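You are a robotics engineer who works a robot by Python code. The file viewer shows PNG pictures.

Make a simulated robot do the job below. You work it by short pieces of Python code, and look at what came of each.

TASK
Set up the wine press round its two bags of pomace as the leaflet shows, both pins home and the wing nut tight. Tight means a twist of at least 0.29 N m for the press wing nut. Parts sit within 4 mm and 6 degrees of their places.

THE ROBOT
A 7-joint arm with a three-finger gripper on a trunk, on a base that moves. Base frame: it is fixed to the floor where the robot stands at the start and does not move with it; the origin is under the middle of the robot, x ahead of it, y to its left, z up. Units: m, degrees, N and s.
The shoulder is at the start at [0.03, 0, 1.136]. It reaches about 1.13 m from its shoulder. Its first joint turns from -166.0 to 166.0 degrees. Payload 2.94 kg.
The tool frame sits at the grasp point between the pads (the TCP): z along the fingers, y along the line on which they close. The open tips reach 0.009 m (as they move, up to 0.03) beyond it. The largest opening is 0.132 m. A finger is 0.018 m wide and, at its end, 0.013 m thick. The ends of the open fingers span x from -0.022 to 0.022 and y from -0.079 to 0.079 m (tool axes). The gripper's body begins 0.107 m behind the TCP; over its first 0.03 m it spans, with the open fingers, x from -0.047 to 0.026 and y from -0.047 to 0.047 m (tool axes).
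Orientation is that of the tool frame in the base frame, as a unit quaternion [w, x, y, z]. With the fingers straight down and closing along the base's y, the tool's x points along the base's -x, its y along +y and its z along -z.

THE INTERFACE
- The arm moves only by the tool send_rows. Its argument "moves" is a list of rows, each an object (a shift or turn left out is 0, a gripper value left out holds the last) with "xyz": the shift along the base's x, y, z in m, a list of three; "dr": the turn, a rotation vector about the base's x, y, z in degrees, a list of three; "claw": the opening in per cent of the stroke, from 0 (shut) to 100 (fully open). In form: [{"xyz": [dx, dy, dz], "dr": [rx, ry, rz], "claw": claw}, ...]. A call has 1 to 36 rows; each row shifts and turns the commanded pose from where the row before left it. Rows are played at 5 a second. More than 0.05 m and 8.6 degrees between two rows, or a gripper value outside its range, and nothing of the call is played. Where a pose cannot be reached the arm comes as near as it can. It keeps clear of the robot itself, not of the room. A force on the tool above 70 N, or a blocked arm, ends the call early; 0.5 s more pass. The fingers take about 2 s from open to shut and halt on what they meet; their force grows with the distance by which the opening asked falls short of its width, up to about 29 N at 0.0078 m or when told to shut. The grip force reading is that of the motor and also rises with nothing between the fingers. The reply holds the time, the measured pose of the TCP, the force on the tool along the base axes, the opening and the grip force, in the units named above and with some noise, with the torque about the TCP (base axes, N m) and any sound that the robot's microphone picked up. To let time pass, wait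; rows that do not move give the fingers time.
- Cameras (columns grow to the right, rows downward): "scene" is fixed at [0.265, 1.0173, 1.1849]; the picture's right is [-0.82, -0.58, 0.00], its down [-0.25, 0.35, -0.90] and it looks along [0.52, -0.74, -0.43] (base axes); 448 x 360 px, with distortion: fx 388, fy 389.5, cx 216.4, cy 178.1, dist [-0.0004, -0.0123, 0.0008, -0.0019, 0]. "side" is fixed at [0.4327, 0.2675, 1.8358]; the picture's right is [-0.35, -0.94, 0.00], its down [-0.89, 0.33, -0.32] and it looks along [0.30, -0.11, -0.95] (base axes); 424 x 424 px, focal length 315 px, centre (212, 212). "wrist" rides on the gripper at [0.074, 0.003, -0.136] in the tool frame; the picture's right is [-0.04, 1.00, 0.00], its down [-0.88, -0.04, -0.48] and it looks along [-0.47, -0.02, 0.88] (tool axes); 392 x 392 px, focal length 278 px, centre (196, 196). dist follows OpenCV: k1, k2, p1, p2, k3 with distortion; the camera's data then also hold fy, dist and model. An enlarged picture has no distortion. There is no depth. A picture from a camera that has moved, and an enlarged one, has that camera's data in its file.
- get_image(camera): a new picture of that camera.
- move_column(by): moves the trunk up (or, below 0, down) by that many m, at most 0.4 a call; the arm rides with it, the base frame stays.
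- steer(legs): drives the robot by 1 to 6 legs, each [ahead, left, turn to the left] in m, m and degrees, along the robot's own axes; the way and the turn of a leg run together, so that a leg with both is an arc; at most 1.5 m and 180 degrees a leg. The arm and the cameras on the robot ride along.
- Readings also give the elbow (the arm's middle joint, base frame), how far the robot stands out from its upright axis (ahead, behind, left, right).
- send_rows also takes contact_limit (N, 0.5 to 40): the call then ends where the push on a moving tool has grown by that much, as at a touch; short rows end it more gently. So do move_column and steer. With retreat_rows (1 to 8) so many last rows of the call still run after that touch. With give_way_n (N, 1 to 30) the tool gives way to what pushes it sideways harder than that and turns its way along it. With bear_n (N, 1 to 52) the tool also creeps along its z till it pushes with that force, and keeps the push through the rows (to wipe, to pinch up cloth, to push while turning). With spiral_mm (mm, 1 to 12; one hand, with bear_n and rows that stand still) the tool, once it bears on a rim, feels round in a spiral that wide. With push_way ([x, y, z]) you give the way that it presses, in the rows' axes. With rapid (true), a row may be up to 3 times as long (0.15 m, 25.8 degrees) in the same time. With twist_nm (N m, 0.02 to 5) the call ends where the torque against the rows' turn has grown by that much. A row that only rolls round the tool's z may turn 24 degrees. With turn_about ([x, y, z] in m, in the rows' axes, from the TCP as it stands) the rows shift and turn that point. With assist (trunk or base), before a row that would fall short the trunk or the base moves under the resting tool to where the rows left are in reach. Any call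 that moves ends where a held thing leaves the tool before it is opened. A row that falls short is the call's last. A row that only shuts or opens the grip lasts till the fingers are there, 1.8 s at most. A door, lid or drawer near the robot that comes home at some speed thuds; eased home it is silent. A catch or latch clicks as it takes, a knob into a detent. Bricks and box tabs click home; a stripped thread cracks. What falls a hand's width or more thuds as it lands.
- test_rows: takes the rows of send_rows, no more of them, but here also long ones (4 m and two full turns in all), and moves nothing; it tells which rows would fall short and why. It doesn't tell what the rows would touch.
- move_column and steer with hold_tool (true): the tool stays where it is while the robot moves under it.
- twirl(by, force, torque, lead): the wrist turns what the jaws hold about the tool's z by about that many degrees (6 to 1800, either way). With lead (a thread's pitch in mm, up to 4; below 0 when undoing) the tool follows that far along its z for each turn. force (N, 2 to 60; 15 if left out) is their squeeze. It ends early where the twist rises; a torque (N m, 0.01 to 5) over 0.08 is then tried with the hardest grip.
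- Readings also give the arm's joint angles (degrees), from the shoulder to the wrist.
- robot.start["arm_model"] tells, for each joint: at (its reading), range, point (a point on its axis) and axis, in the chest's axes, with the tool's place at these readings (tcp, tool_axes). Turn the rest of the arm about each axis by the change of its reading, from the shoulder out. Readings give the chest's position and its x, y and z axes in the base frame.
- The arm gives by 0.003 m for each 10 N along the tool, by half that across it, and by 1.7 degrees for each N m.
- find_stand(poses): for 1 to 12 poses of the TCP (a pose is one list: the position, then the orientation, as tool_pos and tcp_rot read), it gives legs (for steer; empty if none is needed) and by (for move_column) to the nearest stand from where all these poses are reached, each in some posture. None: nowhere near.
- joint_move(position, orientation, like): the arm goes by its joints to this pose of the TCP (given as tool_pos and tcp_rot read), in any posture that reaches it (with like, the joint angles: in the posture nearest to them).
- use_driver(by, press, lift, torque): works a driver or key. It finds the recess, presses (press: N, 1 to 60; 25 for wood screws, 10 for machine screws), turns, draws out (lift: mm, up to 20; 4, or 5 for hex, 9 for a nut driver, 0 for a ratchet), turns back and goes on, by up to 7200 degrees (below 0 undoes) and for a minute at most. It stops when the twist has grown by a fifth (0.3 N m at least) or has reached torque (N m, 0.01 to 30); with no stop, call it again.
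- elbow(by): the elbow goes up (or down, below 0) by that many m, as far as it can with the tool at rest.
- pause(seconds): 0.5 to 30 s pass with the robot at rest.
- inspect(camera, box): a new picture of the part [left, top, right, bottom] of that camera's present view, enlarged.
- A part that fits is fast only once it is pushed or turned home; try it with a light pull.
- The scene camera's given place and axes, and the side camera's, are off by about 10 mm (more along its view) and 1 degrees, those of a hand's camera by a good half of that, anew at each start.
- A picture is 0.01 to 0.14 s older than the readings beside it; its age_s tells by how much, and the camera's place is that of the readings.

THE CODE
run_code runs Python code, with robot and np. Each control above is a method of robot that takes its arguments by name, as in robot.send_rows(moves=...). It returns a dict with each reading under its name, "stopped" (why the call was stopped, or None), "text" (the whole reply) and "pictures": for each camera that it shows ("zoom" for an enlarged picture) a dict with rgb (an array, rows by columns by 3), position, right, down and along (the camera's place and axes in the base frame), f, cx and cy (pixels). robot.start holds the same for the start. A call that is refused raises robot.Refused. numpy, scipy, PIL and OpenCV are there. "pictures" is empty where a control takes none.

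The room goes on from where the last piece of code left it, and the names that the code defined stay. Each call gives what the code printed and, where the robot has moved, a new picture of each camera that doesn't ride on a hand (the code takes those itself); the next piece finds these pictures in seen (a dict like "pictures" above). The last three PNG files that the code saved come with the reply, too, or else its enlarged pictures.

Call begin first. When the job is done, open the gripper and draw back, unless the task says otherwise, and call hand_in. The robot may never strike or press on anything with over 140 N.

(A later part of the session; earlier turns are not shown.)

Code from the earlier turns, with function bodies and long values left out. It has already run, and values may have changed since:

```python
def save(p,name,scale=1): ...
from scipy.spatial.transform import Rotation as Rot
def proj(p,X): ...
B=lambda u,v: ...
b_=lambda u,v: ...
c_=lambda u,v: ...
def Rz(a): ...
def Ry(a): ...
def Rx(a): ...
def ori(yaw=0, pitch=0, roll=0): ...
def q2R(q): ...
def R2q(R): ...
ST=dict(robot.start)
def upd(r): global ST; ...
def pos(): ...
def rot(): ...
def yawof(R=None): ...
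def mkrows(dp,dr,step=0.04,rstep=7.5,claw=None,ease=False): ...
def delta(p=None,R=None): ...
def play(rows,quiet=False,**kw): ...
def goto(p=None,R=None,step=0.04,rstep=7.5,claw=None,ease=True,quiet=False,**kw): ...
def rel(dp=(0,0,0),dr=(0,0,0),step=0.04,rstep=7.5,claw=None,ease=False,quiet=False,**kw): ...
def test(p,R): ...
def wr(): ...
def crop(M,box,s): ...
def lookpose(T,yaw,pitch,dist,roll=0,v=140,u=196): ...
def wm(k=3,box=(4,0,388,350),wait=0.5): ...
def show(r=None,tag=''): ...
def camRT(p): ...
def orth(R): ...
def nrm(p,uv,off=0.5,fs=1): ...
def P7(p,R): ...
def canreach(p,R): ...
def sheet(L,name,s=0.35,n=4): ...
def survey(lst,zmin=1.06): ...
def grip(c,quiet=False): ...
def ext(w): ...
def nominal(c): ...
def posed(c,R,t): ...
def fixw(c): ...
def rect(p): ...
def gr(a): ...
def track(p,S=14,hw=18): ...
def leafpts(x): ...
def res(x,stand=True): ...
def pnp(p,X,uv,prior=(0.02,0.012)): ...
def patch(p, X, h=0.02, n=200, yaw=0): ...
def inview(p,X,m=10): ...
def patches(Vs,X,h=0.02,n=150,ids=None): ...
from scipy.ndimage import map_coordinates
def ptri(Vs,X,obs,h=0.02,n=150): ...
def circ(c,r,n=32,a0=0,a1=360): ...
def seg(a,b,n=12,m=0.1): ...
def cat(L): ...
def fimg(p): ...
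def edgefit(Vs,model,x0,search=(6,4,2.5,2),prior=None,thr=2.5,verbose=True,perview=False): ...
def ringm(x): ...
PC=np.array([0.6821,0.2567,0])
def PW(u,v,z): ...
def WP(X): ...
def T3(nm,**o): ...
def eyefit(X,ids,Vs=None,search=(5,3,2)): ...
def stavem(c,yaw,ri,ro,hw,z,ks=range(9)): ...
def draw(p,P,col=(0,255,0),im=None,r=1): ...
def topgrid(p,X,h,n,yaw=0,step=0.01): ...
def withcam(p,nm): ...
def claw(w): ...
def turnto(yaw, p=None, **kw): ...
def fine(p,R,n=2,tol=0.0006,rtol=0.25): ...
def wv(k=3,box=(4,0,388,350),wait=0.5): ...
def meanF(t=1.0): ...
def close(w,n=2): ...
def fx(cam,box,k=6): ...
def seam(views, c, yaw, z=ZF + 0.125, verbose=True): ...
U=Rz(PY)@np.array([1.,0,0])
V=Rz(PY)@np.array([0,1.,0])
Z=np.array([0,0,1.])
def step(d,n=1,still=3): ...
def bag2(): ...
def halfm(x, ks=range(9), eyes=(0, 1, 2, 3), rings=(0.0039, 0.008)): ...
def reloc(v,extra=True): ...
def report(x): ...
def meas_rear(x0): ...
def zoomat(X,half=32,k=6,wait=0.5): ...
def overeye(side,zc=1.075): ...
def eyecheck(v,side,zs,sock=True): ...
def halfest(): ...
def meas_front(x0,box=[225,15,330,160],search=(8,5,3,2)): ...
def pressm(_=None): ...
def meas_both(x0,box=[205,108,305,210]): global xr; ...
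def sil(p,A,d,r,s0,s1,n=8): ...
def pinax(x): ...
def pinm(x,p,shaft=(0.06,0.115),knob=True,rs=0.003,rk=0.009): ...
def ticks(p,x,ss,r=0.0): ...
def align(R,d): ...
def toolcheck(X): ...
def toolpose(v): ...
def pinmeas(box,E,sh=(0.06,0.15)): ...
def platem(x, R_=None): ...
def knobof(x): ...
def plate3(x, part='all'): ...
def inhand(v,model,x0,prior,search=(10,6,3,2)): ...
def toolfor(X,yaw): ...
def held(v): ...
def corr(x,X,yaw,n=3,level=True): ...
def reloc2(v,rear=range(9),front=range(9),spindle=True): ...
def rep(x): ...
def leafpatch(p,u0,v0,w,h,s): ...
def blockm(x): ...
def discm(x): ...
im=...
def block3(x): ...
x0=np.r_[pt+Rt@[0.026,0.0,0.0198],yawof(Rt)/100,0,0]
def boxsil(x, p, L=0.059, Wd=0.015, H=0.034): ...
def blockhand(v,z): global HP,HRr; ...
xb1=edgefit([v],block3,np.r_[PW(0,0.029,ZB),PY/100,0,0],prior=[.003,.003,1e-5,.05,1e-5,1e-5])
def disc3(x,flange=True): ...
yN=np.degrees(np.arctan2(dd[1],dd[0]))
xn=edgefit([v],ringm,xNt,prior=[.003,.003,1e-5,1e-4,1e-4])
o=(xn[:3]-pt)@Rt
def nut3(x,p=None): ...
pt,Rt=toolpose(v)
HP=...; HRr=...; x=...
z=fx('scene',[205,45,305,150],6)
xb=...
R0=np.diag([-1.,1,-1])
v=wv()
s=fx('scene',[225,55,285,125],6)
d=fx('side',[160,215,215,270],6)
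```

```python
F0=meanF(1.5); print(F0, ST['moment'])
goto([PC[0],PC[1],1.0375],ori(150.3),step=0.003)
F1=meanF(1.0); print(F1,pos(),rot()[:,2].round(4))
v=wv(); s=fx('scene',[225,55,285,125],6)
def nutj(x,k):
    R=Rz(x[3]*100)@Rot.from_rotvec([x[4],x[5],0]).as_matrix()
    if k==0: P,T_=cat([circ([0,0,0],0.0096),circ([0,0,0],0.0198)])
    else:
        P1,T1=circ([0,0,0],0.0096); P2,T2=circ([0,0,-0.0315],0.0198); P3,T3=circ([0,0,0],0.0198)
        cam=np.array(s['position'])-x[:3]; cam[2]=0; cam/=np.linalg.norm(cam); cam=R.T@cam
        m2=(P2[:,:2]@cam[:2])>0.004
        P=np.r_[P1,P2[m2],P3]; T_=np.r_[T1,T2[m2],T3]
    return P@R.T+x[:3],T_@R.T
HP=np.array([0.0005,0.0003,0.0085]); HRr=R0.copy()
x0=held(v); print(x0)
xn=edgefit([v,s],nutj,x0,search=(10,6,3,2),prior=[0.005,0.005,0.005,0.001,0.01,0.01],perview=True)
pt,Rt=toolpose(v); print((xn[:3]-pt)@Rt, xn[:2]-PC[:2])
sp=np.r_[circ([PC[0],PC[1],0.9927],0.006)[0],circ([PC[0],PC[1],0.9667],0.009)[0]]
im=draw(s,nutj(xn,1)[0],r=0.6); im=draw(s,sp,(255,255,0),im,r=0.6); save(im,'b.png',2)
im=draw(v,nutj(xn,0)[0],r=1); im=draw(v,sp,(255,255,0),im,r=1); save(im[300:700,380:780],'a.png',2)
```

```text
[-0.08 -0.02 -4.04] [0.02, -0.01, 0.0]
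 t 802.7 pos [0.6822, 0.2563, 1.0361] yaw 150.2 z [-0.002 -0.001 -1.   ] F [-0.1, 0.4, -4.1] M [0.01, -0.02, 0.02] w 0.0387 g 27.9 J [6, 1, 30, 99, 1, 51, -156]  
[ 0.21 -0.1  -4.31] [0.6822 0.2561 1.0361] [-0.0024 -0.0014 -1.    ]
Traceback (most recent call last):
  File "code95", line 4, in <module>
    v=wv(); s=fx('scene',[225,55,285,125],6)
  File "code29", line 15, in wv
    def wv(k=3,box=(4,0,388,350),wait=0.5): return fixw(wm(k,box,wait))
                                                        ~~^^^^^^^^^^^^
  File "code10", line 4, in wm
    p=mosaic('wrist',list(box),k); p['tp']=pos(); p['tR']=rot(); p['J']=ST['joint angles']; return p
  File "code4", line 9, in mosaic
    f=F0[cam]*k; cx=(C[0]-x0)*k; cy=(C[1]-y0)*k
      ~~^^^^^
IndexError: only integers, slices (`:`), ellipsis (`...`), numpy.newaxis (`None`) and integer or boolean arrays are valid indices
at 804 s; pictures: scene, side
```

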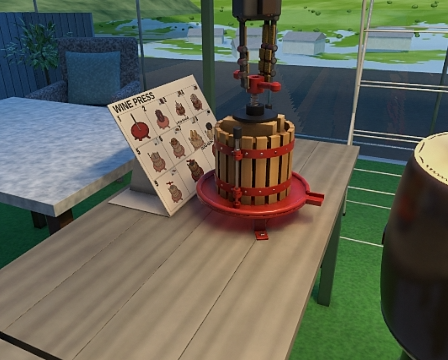

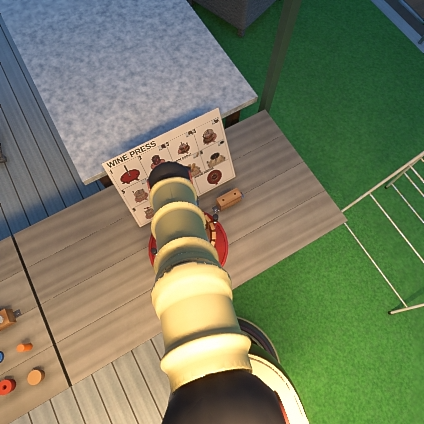

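```python
F0={'side':315,'scene':388,'wrist':277.6}
v=wv(); s=fx('scene',[225,55,285,125],6)
print(v['f'])
def nutj(x,k):
    R=Rz(x[3]*100)@Rot.from_rotvec([x[4],x[5],0]).as_matrix()
    if k==0: P,T_=cat([circ([0,0,0],0.0096),circ([0,0,0],0.0198)])
    else:
        P1,T1=circ([0,0,0],0.0096); P2,T2=circ([0,0,-0.0315],0.0198); P3,T3=circ([0,0,0],0.0198)
        cam=np.array(s['position'])-x[:3]; cam[2]=0; cam/=np.linalg.norm(cam); cam=R.T@cam
        m2=(P2[:,:2]@cam[:2])>0.004
        P=np.r_[P1,P2[m2],P3]; T_=np.r_[T1,T2[m2],T3]
    return P@R.T+x[:3],T_@R.T
HP=np.array([0.0005,0.0003,0.0085]); HRr=R0.copy()
x0=held(v); print(x0)
xn=edgefit([v,s],nutj,x0,search=(10,6,3,2),prior=[0.005,0.005,0.005,0.001,0.01,0.01],perview=True)
pt,Rt=toolpose(v); print((xn[:3]-pt)@Rt, xn[:2]-PC[:2])
sp=np.r_[circ([PC[0],PC[1],0.9927],0.006)[0],circ([PC[0],PC[1],0.9667],0.009)[0]]
im=draw(s,nutj(xn,1)[0],r=0.6); im=draw(s,sp,(255,255,0),im,r=0.6); save(im,'b.png',2)
im=draw(v,nutj(xn,0)[0],r=1); im=draw(v,sp,(255,255,0),im,r=1); save(im[300:700,380:780],'a.png',2)
```

```text
832.8000000000001
[ 0.6822  0.2555  1.0284  1.5026  0.0034 -0.0006]
fit [0.6824 0.255  1.0284 1.5026 0.003  0.001 ] n 135 med px 0.37
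[0.0009 0.0006 0.0084] [ 0.0003 -0.0017]
at 805 s; pictures: scene, side, b.png, a.png
```

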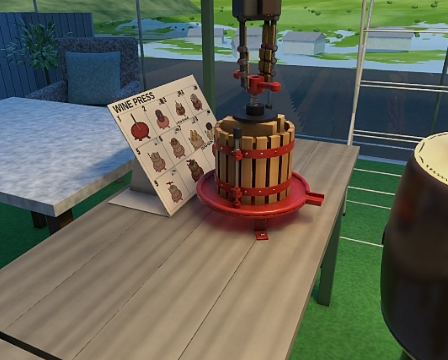

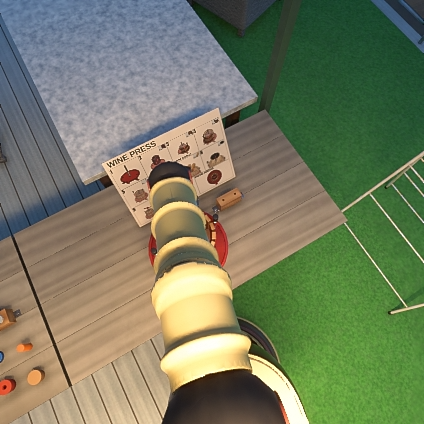

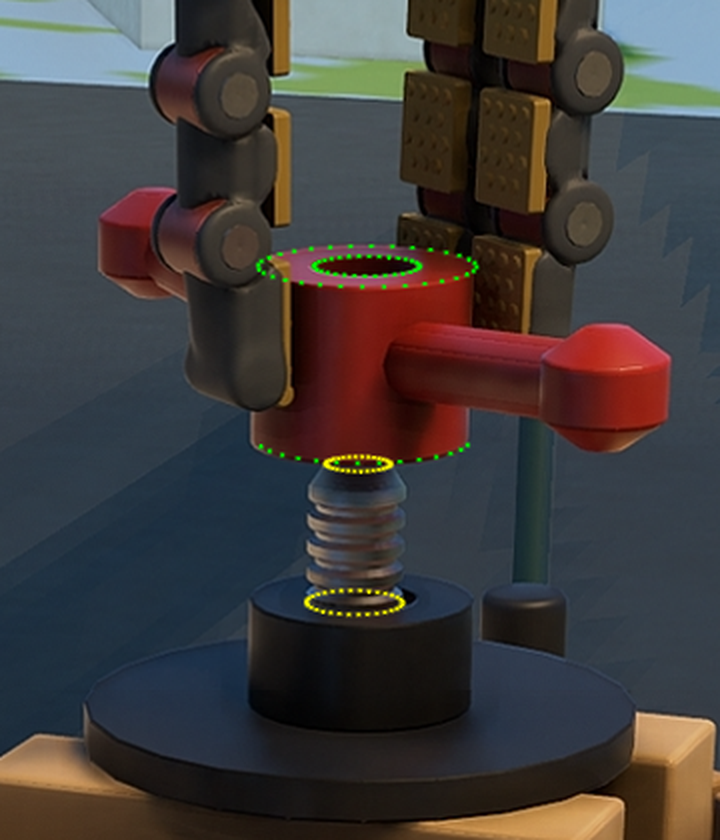

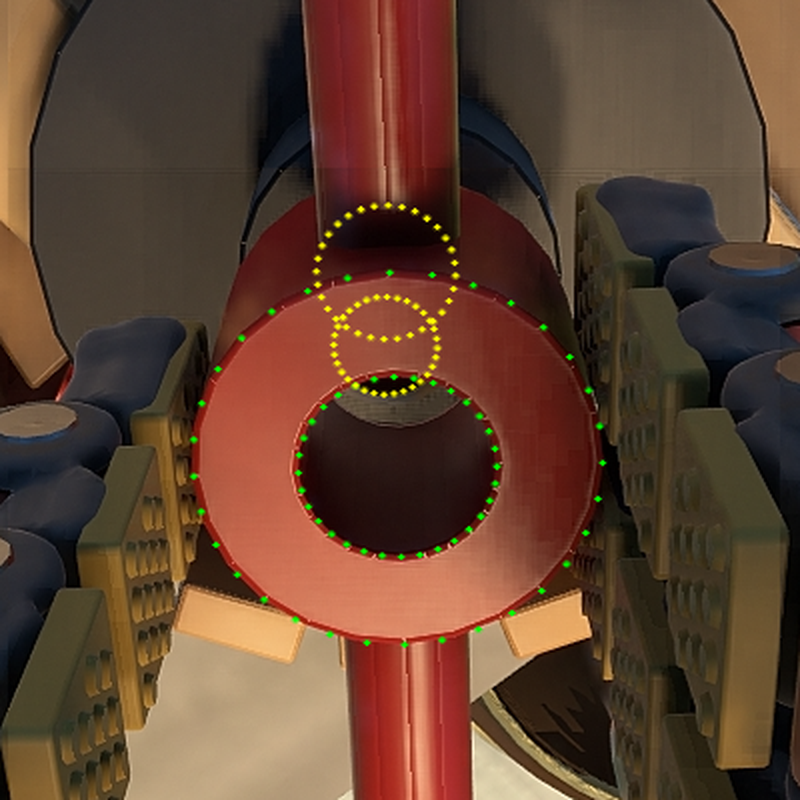

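```python
HP=np.array([0.0009,0.0006,0.0084])
step([-0.0002,0.0015,0],2)
for i in range(12):
    Fs=step([0,0,-0.001],1)
    if Fs[2]>-2.0 or np.hypot(Fs[0],Fs[1])>3: break
print(pos())
v=wv(); s=fx('scene',[225,55,285,125],6)
xn=edgefit([v,s],nutj,held(v),search=(6,3,2),prior=[0.005,0.005,0.005,0.001,0.01,0.01],perview=True)
pt,Rt=toolpose(v); print((xn[:3]-pt)@Rt, xn[:2]-PC[:2])
im=draw(s,nutj(xn,1)[0],r=0.6); im=draw(s,sp,(255,255,0),im,r=0.6); save(im,'b.png',2)
im=draw(v,nutj(xn,0)[0],r=1); im=draw(v,sp,(255,255,0),im,r=1); save(im[300:700,380:780],'a.png',2)
```

```text
[-0.      0.0006  1.0367] F(u,v,z) [-0.15  0.09 -3.89] M [ 0.02  0.01 -0.01]
[ 0.0003 -0.0005  1.0361] F(u,v,z) [-0.16  0.03 -4.14] M [ 0.02 -0.    0.02]
[0.0007 0.0004 1.0343] F(u,v,z) [-0.32  0.23 -4.39] M [ 0.02 -0.01  0.03]
[-0.0003  0.0008  1.0339] F(u,v,z) [-1.95  0.1  -4.24] M [0.04 0.06 0.  ]
[-0.0003  0.0008  1.0339] F(u,v,z) [-3.31 -0.25 -2.94] M [ 0.05  0.07 -0.02]
[0.6817 0.2574 1.0339]
fit [0.6821 0.2569 1.0245 1.5019 0.0019 0.0006] n 138 med px 0.28
[0.0004 0.0007 0.0091] [-0.      0.0002]
at 810 s; pictures: scene, side, b.png, a.png
```

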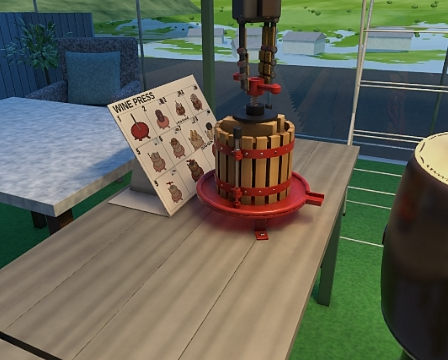

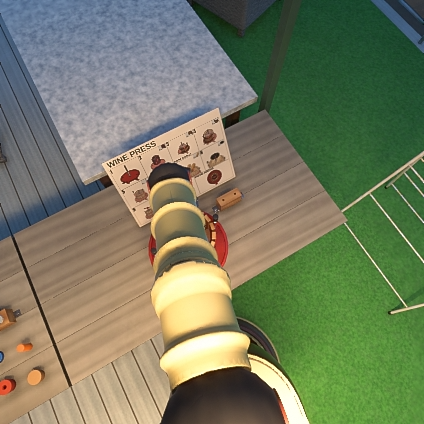

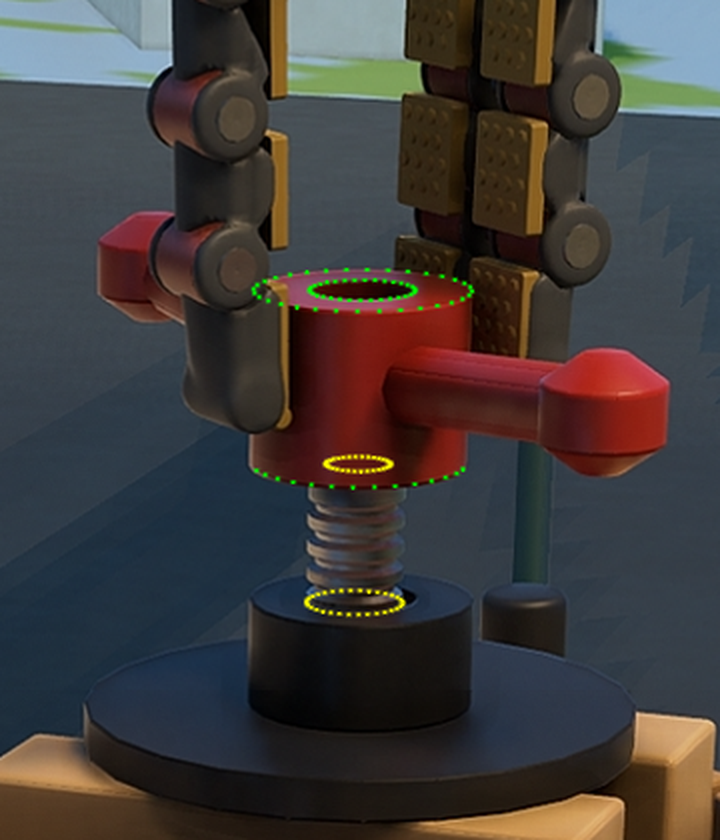

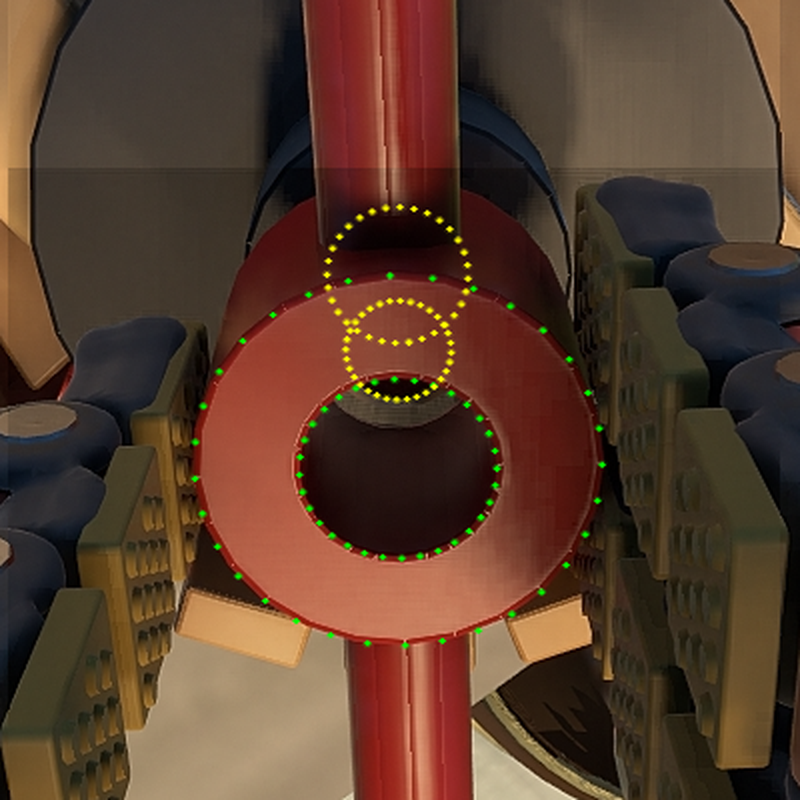

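```python
Fs=step(-0.0005*U,1)
for i in range(8):
    c=np.clip(Fs[:2]*0.00012,-0.0005,0.0005)
    Fs=step(c[0]*U+c[1]*V-0.0007*Z,1)
    if Fs[2]>0.5 or np.hypot(Fs[0],Fs[1])>5: break
print(pos(),ST['text'])
v=wv(); s=fx('scene',[225,55,285,125],6)
xn=edgefit([v,s],nutj,held(v),search=(6,3,2),prior=[0.005,0.005,0.005,0.001,0.01,0.01],perview=True)
pt,Rt=toolpose(v); print((xn[:3]-pt)@Rt, xn[:2]-PC[:2])
im=draw(s,nutj(xn,1)[0],r=0.6); im=draw(s,sp,(255,255,0),im,r=0.6); save(im,'b.png',2)
```

```text
[-0.0003  0.0008  1.0339] F(u,v,z) [-3.26 -0.76 -2.18] M [0.01 0.06 0.03]
[-0.0004  0.0008  1.0339] F(u,v,z) [ 0.74 -1.52 -2.27] M [-0.02  0.    0.  ]
[-0.0004  0.0008  1.0339] F(u,v,z) [1.5  0.75 0.42] M [-0.05 -0.01 -0.01]
[-0.0004  0.0008  1.0339] F(u,v,z) [-0.81  0.42  4.1 ] M [ 0.02  0.03 -0.03]
[0.6816 0.2574 1.0339] t: 813.8
tool_pos: [0.6816, 0.2574, 1.0339]
tcp_rot: [0.001, 0.967, -0.257, -0.001]
ft_force: [-0.9, 1.2, 4.7]
mean force: [-0.87, 0.28, 4.1]
moment: [0.02, 0.03, -0.03]
width: 0.0387
gripper_force: 27.7
joint angles: [5.6, 1.4, 29.9, 99.1, 1.0, 50.1, -156.2]
elbow: [0.3498, 0.2669, 1.5326]
joints allow a turn about the tool's z of: [320.0, -20.0]
trunk travel left (down, up): [-0.203, 0.337]
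robot x, y, heading: [0.1658, 0.2771, 0.3]
stands out: [0.604, 0.294, 0.314, 0.269]
chest position: [0.158, 0.3022, 1.1398]
chest axes: [[1.0, 0.007, 0.0066], [-0.0068, 0.9998, -0.0177], [-0.0067, 0.0177, 0.9998]]
fit [0.682  0.2569 1.0245 1.502  0.002  0.0011] n 142 med px 0.37
[0.0003 0.0006 0.009 ] [-0.0001  0.0002]
at 814 s; pictures: scene, side, b.png
```

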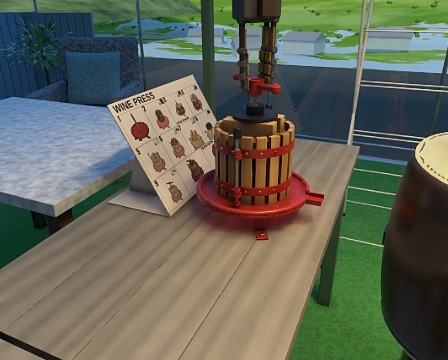

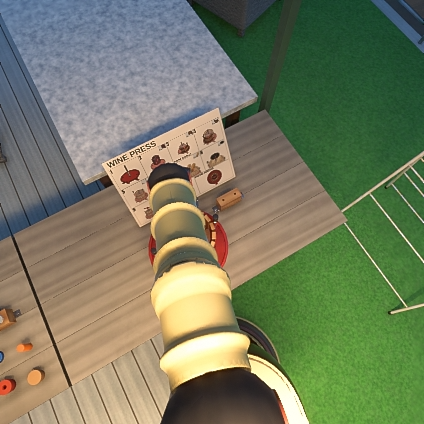

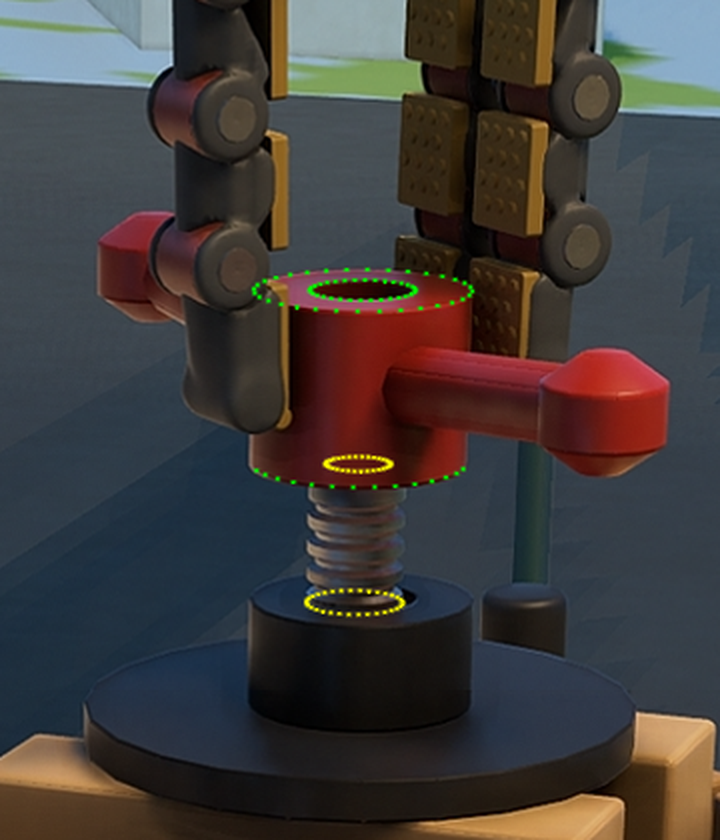

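```python
LOG=[]
def seg(deg=30,pitch=0.005,n=3,fz=-1.0,twist=0.35,gain=1.0):
    Fm=np.array(ST.get('mean force',ST['ft_force']))
    c=np.r_[np.clip(Fm[:2]*0.00011*gain,-0.0008,0.0008),np.clip((Fm[2]-fz)*0.00022*gain,-0.0015,0.0015)]
    d=c+np.array([0,0,-pitch*deg/360])
    ab=(rot()@np.array([HP[0],HP[1],0])).tolist()
    r=play([{'xyz':(d/n).tolist(),'dr':[0,0,-deg/n]}]*n+[{}]*3,quiet=True,twist_nm=twist,turn_about=ab)
    Fm=np.array(r.get('mean force',r['ft_force']))
    LOG.append((yawof(),*pos(),*Fm,*r['moment']))
    print('yaw %.1f'%yawof(),pos(),'F',Fm.round(1),'M',r['moment'],'J7',r['joint angles'][6],r['stopped'] or '', [l for l in r['text'].split('\n') if 'sound' in l or 'hear' in l])
    return r
HP=np.array([0.0003,0.0006,0.009])
for i in range(3):
    r=seg(30)
    if r['stopped']: break
s=fx('scene',[225,55,285,125],6); save(s,'b.png',2)
```

```text
yaw 119.9 [0.6819 0.2573 1.0334] F [2.8 0.  0.5] M [-0.03, -0.12, 0.01] J7 -126.1  []
yaw 90.2 [0.6831 0.2563 1.0322] F [2.3 1.8 0.8] M [0.03, 0.07, 0.04] J7 -96.6  []
yaw 60.0 [0.6832 0.256  1.0318] F [-0.6 -0.4 -1.6] M [0.01, 0.08, -0.03] J7 -66.3  []
at 818 s; pictures: scene, side, b.png
```

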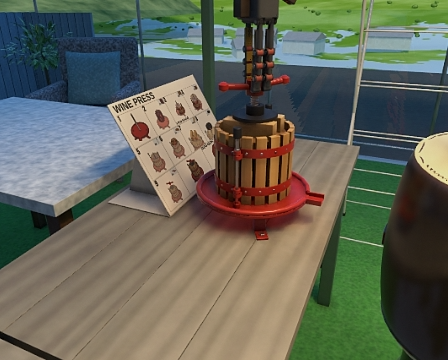

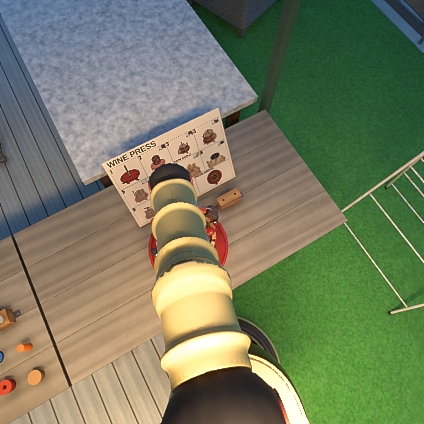

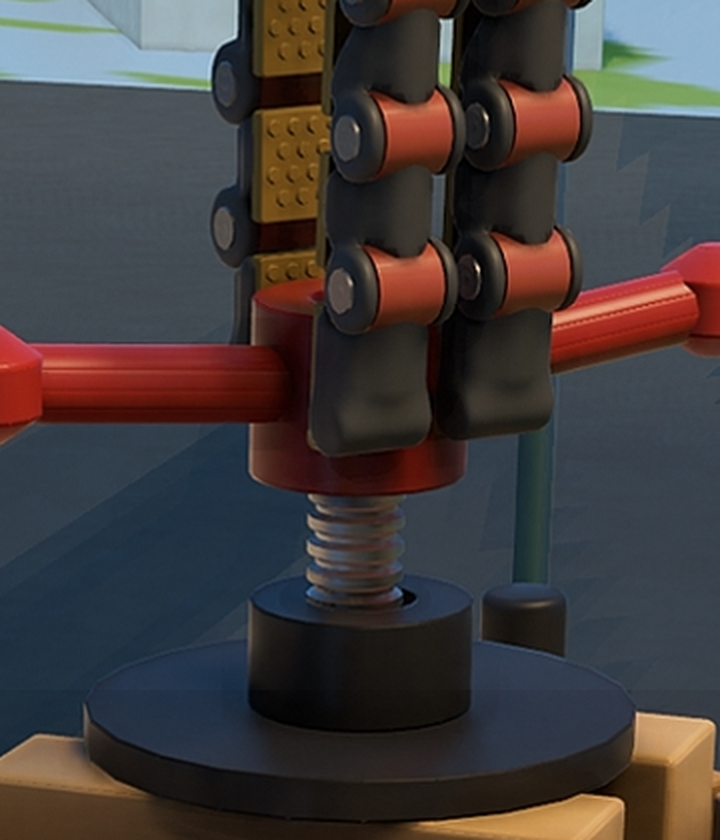

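```python
for i in range(7):
    r=seg(30,fz=-2)
    if r['stopped']: break
v=wv(); s=fx('scene',[225,55,285,125],6)
xn=edgefit([v,s],nutj,held(v),search=(6,3,2),prior=[0.005,0.005,0.005,0.001,0.01,0.01],perview=True)
pt,Rt=toolpose(v); print((xn[:3]-pt)@Rt, xn[:2]-PC[:2])
im=draw(s,nutj(xn,1)[0],r=0.6); save(im,'b.png',2); save(v,'a.png',0.7)
```

```text
yaw 30.0 [0.6824 0.2562 1.0322] F [-2.  -0.9 -1.7] M [-0.01, 0.05, -0.06] J7 -36.1  []
yaw -0.0 [0.6822 0.2559 1.0317] F [ 0.5  1.5 -2.3] M [0.04, 0.02, -0.04] J7 -6.1  []
yaw -30.1 [0.6818 0.2561 1.0305] F [ 3.  -1.2 -0.3] M [-0.15, 0.02, 0.02] J7 24.2  []
yaw -60.2 [0.6815 0.2562 1.0301] F [ 1.8 -2.4 -2.2] M [-0.08, -0.04, 0.03] J7 54.3  []
yaw -89.8 [0.6807 0.2568 1.0293] F [-1.4 -1.  -1.7] M [0.01, 0.08, 0.0] J7 84.2  []
yaw -120.0 [0.6807 0.257  1.0289] F [-1.1  0.4 -1.6] M [0.03, 0.06, 0.0] J7 114.2  []
yaw -150.1 [0.681  0.2572 1.0292] F [ 2.6 -1.7 -3.1] M [0.03, -0.02, 0.0] J7 144.1  []
fit [ 0.6822  0.2569  1.02   -1.5013  0.0028  0.0164] n 140 med px 0.56
[0.0001 0.0007 0.0088] [0.0001 0.0002]
at 828 s; pictures: scene, side, b.png, a.png
```

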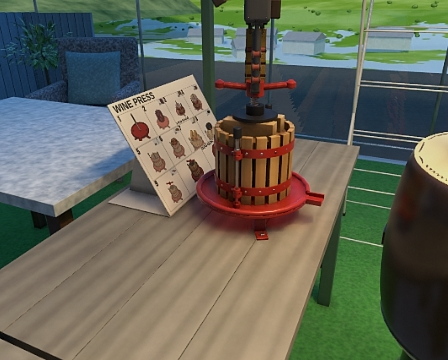

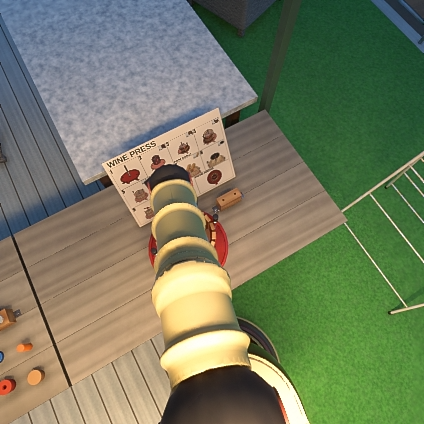

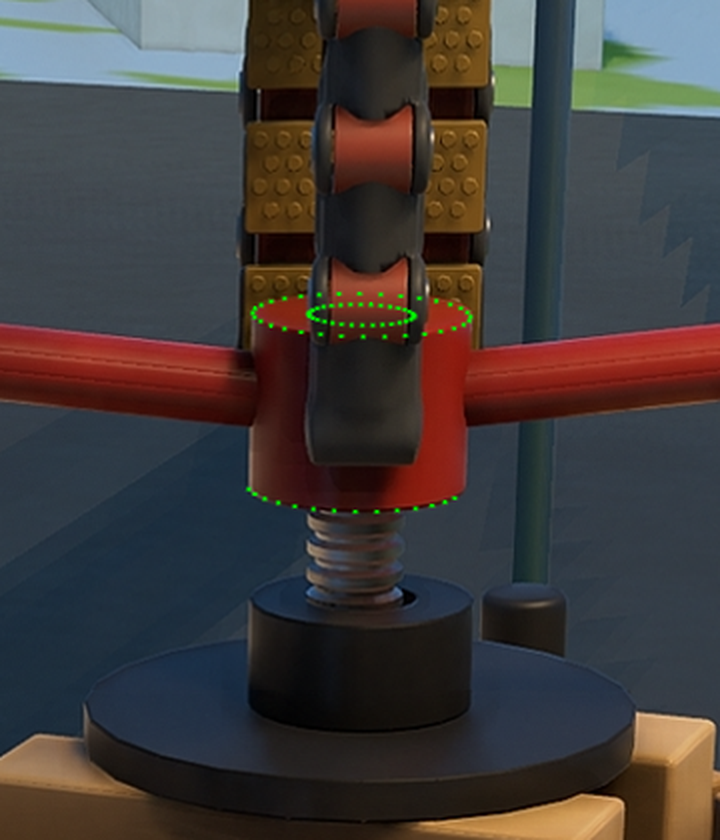

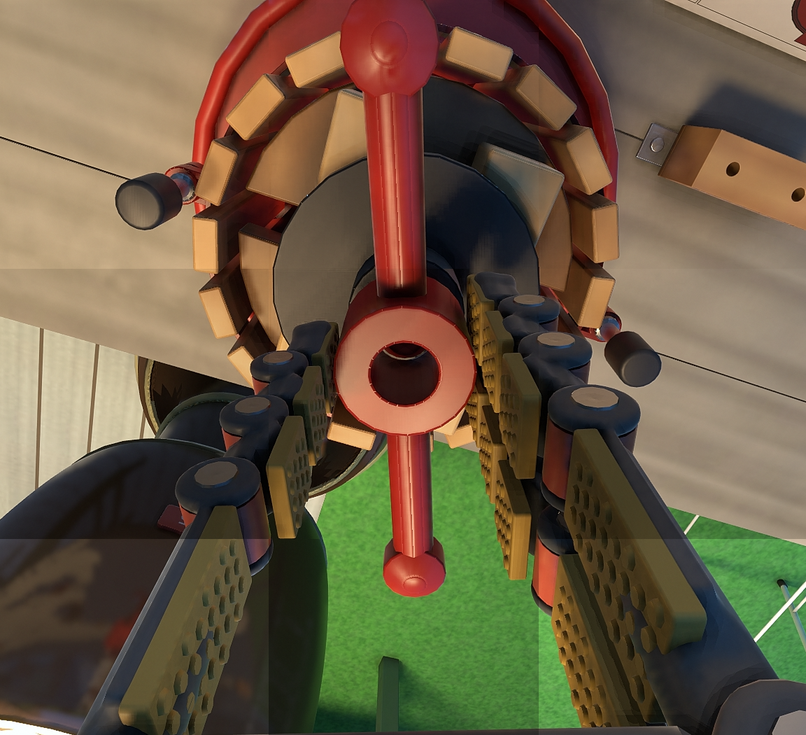

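```python
Fs=step([0.0003,-0.0002,0.001],1)
Fs=step([0,0,-0.002],1)
close(0.054,3)
print(meanF(0.6),pos())
zt=pos()[2]
rel([0,0,0.031],step=0.012,ease=True)
s=fx('scene',[215,55,295,125],6); save(s,'b.png',1.6)
v=wv(); save(v,'a.png',0.7)
```

```text
[-0.0009  0.0008  1.0292] F(u,v,z) [-0.82 -1.09 -4.3 ] M [-0.01  0.   -0.06]
[-0.0009  0.0008  1.0292] F(u,v,z) [-2.61 -0.76 -0.31] M [-0.01  0.01 -0.02]
 t 831.6 pos [0.6813, 0.2555, 1.0314] yaw -150.0 z [ 0.001 -0.004 -1.   ] F [0.4, 0.5, 1.2] M [-0.01, 0.03, 0.0] w 0.0544 g 0.0 J [6, 1, 30, 99, 1, 50, 144]  ['mean force: [0.16, 0.35, -1.17]']
[-0.46  0.   -0.04] [0.6813 0.2555 1.0314]
 t 833.8 pos [0.6819, 0.2568, 1.0591] yaw -150.0 z [ 0.001 -0.004 -1.   ] F [-1.0, 0.1, -0.4] M [0.0, 0.02, 0.0] w 0.0544 g 0.0 J [6, 0, 28, 99, 1, 53, 144]
at 834 s; pictures: scene, side, b.png, a.png
```

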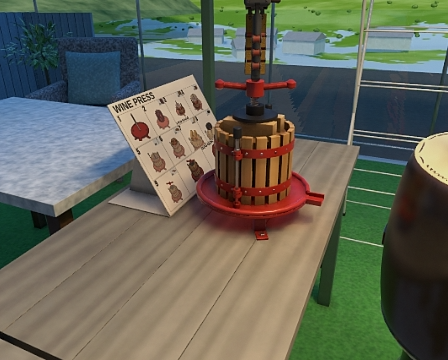

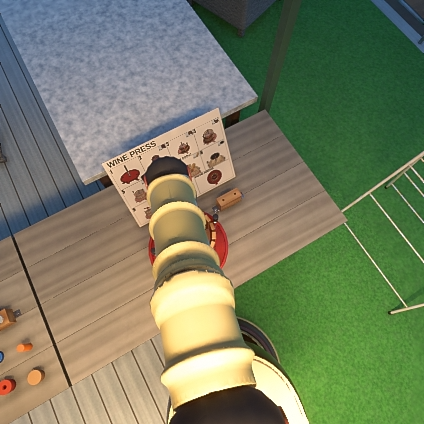

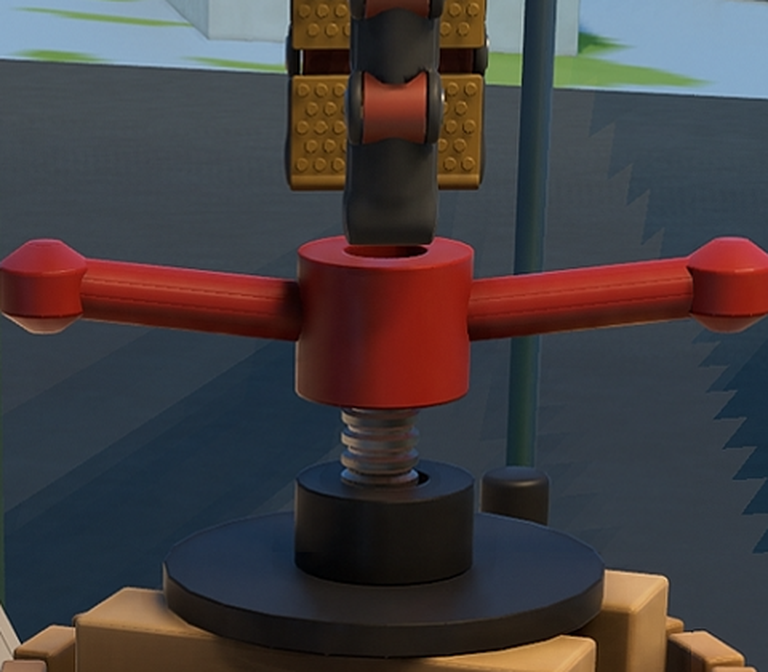

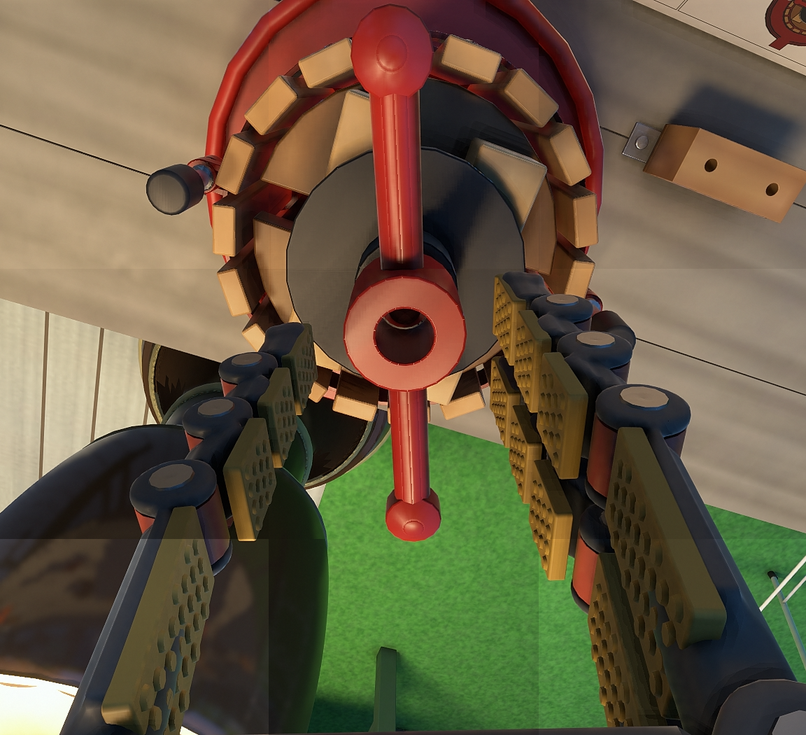

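```python
def regrip(ztcp,yaw=30):
    turnto(yaw,[0.6822,0.2562,ztcp+0.031],quiet=True)
    goto([0.6822,0.2562,ztcp+0.022],ori(yaw),step=0.01,quiet=True,ease=False)
    r=goto([0.6822,0.2562,ztcp],ori(yaw),step=0.006,contact_limit=4,quiet=True,ease=False)
    if r['stopped']: return r
    r=play([{'claw':claw(0.044)}],quiet=True)
    r=play([{'claw':0}]+[{}]*4)
    return r
r=regrip(1.029)
v=wv(); save(v,'a.png',0.7)
if not r['stopped']:
    for i in range(6):
        r=seg(30,fz=0)
        if r['stopped']: break
s=fx('scene',[215,55,295,125],6); save(s,'b.png',1.6)
```

```text
t 844.5 pos [0.6814, 0.2546, 1.0296] yaw 30.0 z [-0.004  0.001 -1.   ] F [-2.2, -1.2, 1.8] M [-0.03, 0.02, 0.03] w 0.0395 g 28.7 J [6, 1, 30, 99, 1, 50, -36]  ['mean force: [-1.57, -0.45, 0.85]']
yaw 0.1 [0.6802 0.257  1.0292] F [-0.8  3.8  0.7] M [0.02, 0.02, 0.07] J7 -6.5  []
yaw -30.1 [0.6796 0.2567 1.0287] F [-1.   5.8  0.9] M [0.03, 0.06, 0.02] J7 23.4  []
yaw -60.2 [0.68   0.2572 1.0283] F [4.  5.2 0.2] M [0.03, 0.1, 0.05] J7 53.5  []
yaw -89.8 [0.6807 0.2579 1.0289] F [ 5.6  2.3 -0.3] M [0.05, 0.13, 0.04] J7 83.4  []
yaw -120.2 [0.6815 0.2577 1.0282] F [5.  1.5 0. ] M [0.13, -0.02, 0.03] J7 113.9  []
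yaw -150.0 [0.6819 0.2575 1.0278] F [ 4.7 -1.9 -0.1] M [-0.06, -0.15, 0.01] J7 144.0  []
at 853 s; pictures: scene, side, a.png, b.png
```

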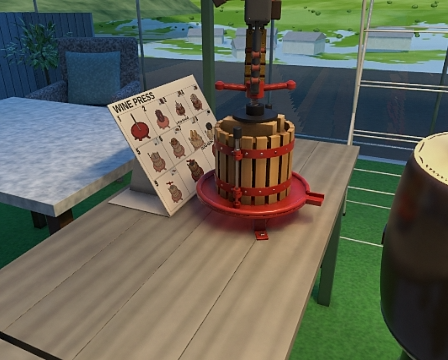

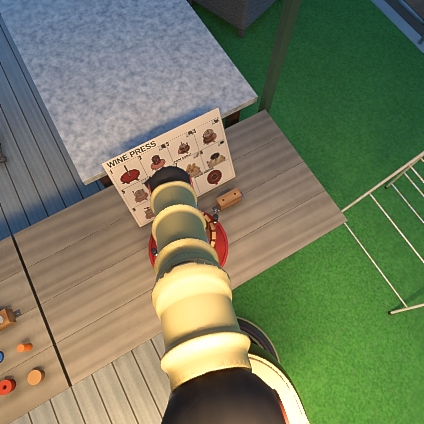

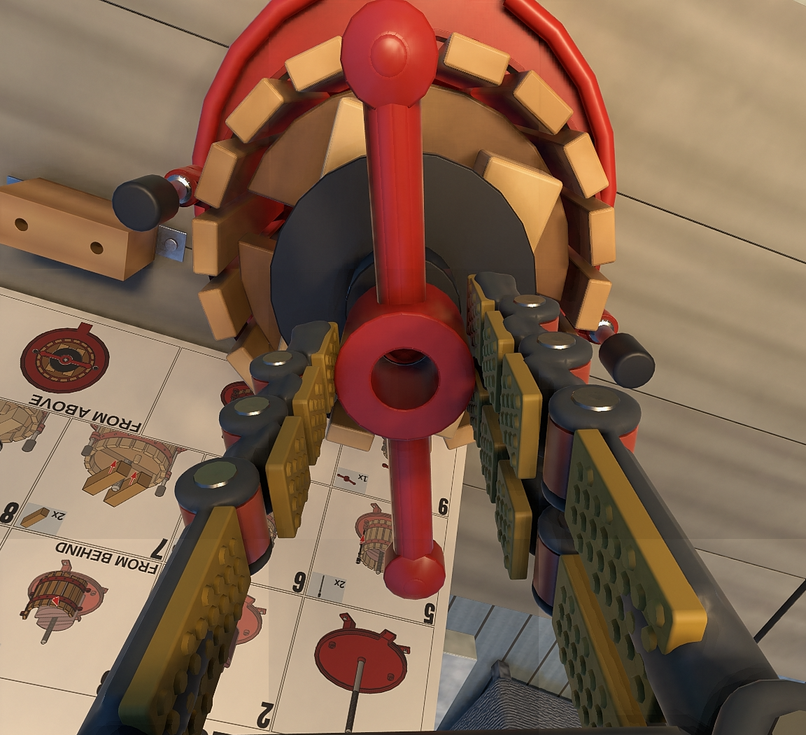

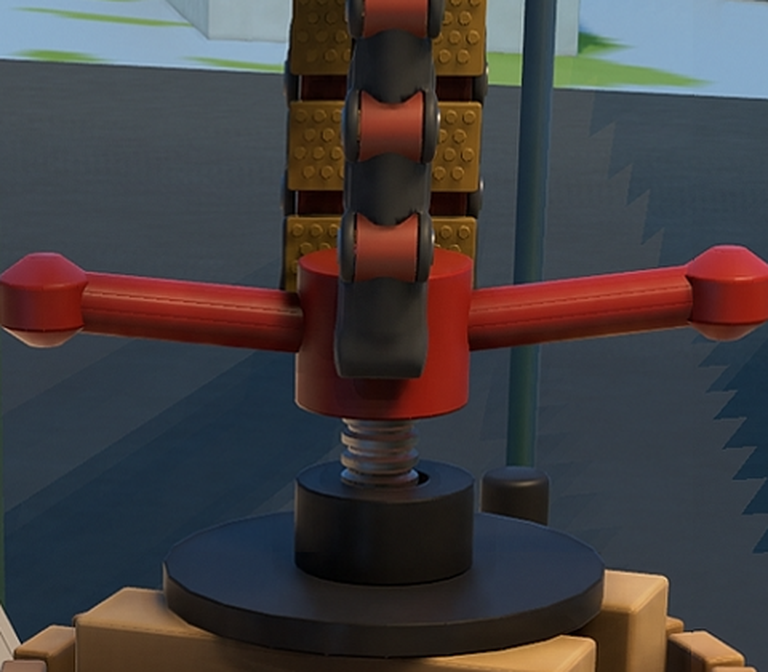

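```python
ZH=1.0175
def release():
    Fm=np.array(ST.get('mean force',ST['ft_force']))
    play([{'xyz':np.r_[np.clip(Fm[:2]*0.00013,-0.001,0.001),np.clip(Fm[2]*0.00025,-0.001,0.001)].tolist()},{}],quiet=True)
    play([{'claw':claw(0.054)},{},{}],quiet=True)
    return rel([0,0,0.031],step=0.012,ease=True,quiet=True)
def gripoff():
    global HP
    v=wv(2,(100,100,290,260),0.5)
    x=edgefit([v],nut3,[PC[0],PC[1],ZH,yawof()/100,0,0],search=(6,3,2),prior=[0.004,0.004,0.0001,0.001,0.001,0.001],verbose=False)
    pt,Rt=toolpose(v); h=(x[:3]-pt)@Rt; print('in hand',h.round(4),'nut-axis',(x[:2]-PC[:2]).round(4))
    HP=np.clip(h,-0.003,0.003); return v
def stroke():
    global ZH
    r=release()
    if r['stopped']: return r
    r=regrip(ZH+0.009)
    if r['stopped']: return r
    gripoff()
    for i in range(6):
        r=seg(30,fz=0)
        ZH-=0.005/12
        if r['stopped'] or r['moment'][2]>0.15: return r
    return r
for k in range(3):
    r=stroke()
    if r['stopped'] or r['moment'][2]>0.15: break
print(ZH)
s=fx('scene',[215,55,295,125],6); save(s,'b.png',1.6)
```

```text
t 866.2 pos [0.6805, 0.2558, 1.0275] yaw 30.0 z [-0.006  0.007 -1.   ] F [-2.8, 2.1, 2.3] M [0.01, 0.02, 0.03] w 0.0394 g 28.9 J [6, 2, 30, 99, 2, 50, -37]  ['mean force: [-1.75, 0.99, 1.21]']
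in hand [-0.0016  0.0007  0.009 ] nut-axis [-0.0006  0.0001]
yaw -0.0 [0.6794 0.2555 1.0265] F [0.5 3.  0.1] M [0.0, 0.05, 0.01] J7 -6.9  []
yaw -30.3 [0.6807 0.2564 1.0263] F [-1.4  1.2  0.4] M [0.06, 0.02, -0.06] J7 23.5  []
yaw -60.3 [0.681  0.2579 1.0255] F [ 0.5  2.6 -0.2] M [0.01, 0.13, -0.01] J7 53.6  []
yaw -89.8 [0.6811 0.2579 1.0257] F [ 0.1  1.4 -0. ] M [0.05, 0.04, 0.03] J7 83.7  []
yaw -119.9 [0.6831 0.2581 1.0246] F [ 1.5 -3.5 -0.2] M [0.03, 0.07, 0.0] J7 114.4  []
yaw -150.2 [0.6832 0.259  1.0249] F [-0.5 -2.5 -0. ] M [0.06, 0.08, 0.05] J7 144.7  []
 t 887.6 pos [0.6807, 0.2565, 1.022] yaw 30.1 z [-0.002  0.001 -1.   ] F [2.7, -2.7, 0.8] M [0.02, -0.01, 0.05] w 0.0391 g 28.8 J [6, 1, 31, 100, 1, 49, -36]  ['mean force: [2.1, -1.82, -0.25]']
in hand [-0.0011  0.0006  0.007 ] nut-axis [-0.001   0.0007]
yaw 0.1 [0.6804 0.2572 1.0216] F [ 0.8 -2.7 -0.2] M [0.05, 0.02, 0.01] J7 -6.3  []
yaw -30.0 [0.681  0.2568 1.0229] F [-1.6 -0.2  0.6] M [-0.05, 0.09, -0.05] J7 23.2  []
yaw -60.0 [0.6803 0.2567 1.0216] F [0.2 2.2 0.2] M [0.02, 0.06, 0.06] J7 53.2  []
yaw -90.2 [0.6807 0.257  1.0212] F [-1.5  0.1 -0.2] M [0.06, 0.04, -0.06] J7 83.5  []
yaw -120.3 [0.6815 0.2576 1.0213] F [ 2.4 -1.3  0.2] M [0.02, 0.09, 0.02] J7 114.0  []
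yaw -150.0 [0.682  0.2574 1.0209] F [-1.2 -0.9  0. ] M [0.03, 0.06, 0.06] J7 144.2  []
 t 909.6 pos [0.6838, 0.2578, 1.0228] yaw 29.9 z [-0.001  0.002 -1.   ] F [-1.1, 2.5, 0.6] M [0.03, 0.01, -0.07] w 0.0391 g 29.1 J [6, 2, 31, 99, 2, 49, -36]  ['mean force: [-0.42, 2.43, 0.71]']
in hand [0.0012 0.0005 0.0099] nut-axis [-0.0002  0.0005]
yaw 0.2 [0.6836 0.2572 1.0224] F [-1.4  0.8  0.2] M [0.06, 0.05, 0.05] J7 -6.6  []
yaw -29.9 [0.6831 0.256  1.0225] F [-0.1  1.1  0.7] M [0.02, -0.03, 0.01] J7 23.4  []
yaw -60.0 [0.6826 0.2557 1.0221] F [ 0.8  1.9 -0.3] M [0.03, -0.01, 0.01] J7 53.5  []
yaw -90.3 [0.6816 0.2567 1.0204] F [ 1.2  2.6 -0.2] M [0.06, 0.05, 0.06] J7 83.7  []
yaw -120.3 [0.6811 0.2571 1.02  ] F [ 2.8 -0.5  0.2] M [0.05, 0.05, 0.04] J7 113.9  []
yaw -150.2 [0.6813 0.2559 1.0195] F [ 0.8 -3.1  0.6] M [-0.02, 0.09, 0.01] J7 144.2  []
1.009999999999999
at 918 s; pictures: scene, side, b.png
```

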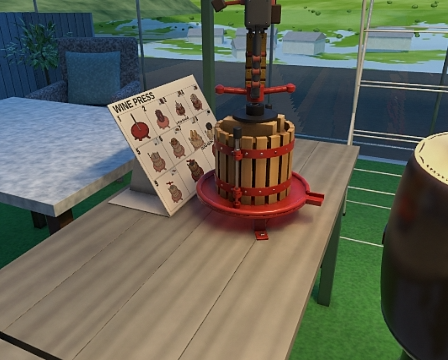

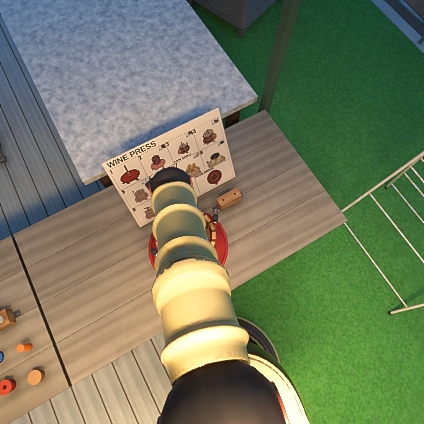

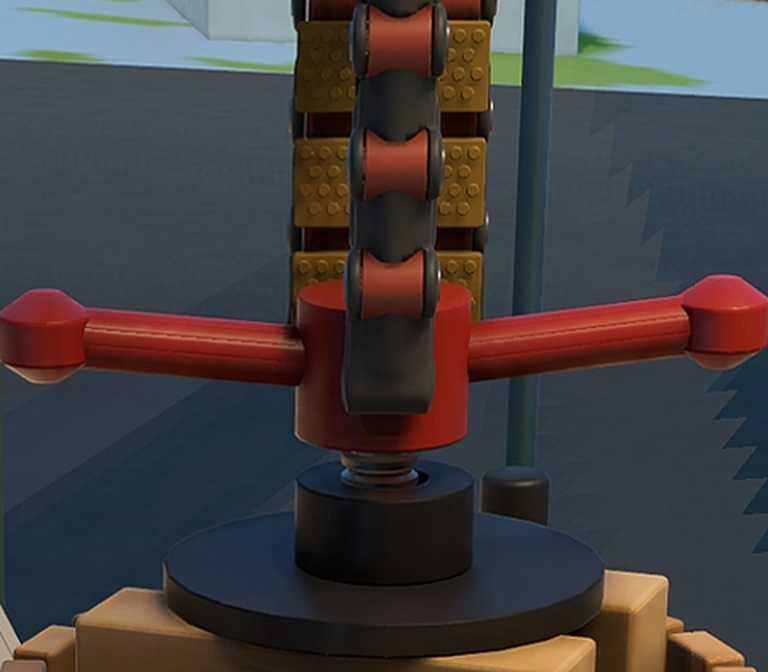

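```python
release()
def wingm(x,p=None):
    L=[]
    for sg in (1,-1):
        for sy in (1,-1):
            t=np.linspace(0.028,0.062,14)
            P=np.c_[sg*t,np.full(14,sy*0.006),-0.0155+(t-0.02)*0.12]; T_=np.tile([sg,0,0.12],(14,1)); L.append((P,T_))
    P,T_=cat(L); R=Rz(x[0]*100); return P@R.T+np.array([PC[0]+x[1],PC[1]+x[2],ZH]),T_@R.T
def wingyaw(v,y0):
    im=v['rgb'].astype(float); red=((im[...,0]>1.9*im[...,1])&(im[...,0]>60)).astype(float)
    best=[]
    for a in np.arange(y0-40,y0+40.1,1.0):
        t=np.linspace(0.026,0.055,12); P=np.concatenate([np.c_[sg*t,np.full(12,sy),-0.0155+(t-0.02)*0.12] for sg in (1,-1) for sy in (-0.005,0,0.005)])
        uv=proj(v,P@Rz(a).T+np.array([PC[0],PC[1],ZH])); best.append((map_coordinates(red,[uv[:,1],uv[:,0]],order=1).mean(),a))
    b=np.array(best); a=b[b[:,0]>=b[:,0].max()-0.02,1].mean()
    x=edgefit([v],wingm,[a/100,0,0],search=(6,3,2),prior=[0.05,0.002,0.002],verbose=False); return x[0]*100,a,b[:,0].max(),x
v=wv(); w=wingyaw(v,yawof()); print(w,yawof())
save(draw(v,wingm(w[3])[0],r=1.5),'a.png',0.8)
```

```text
(np.float64(-144.55853572665487), np.float64(-144.48245701183845), np.float64(0.9046798304256504), array([-1.4456,  0.0003, -0.0002])) -149.98245701183845
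at 922 s; pictures: scene, side, a.png
```

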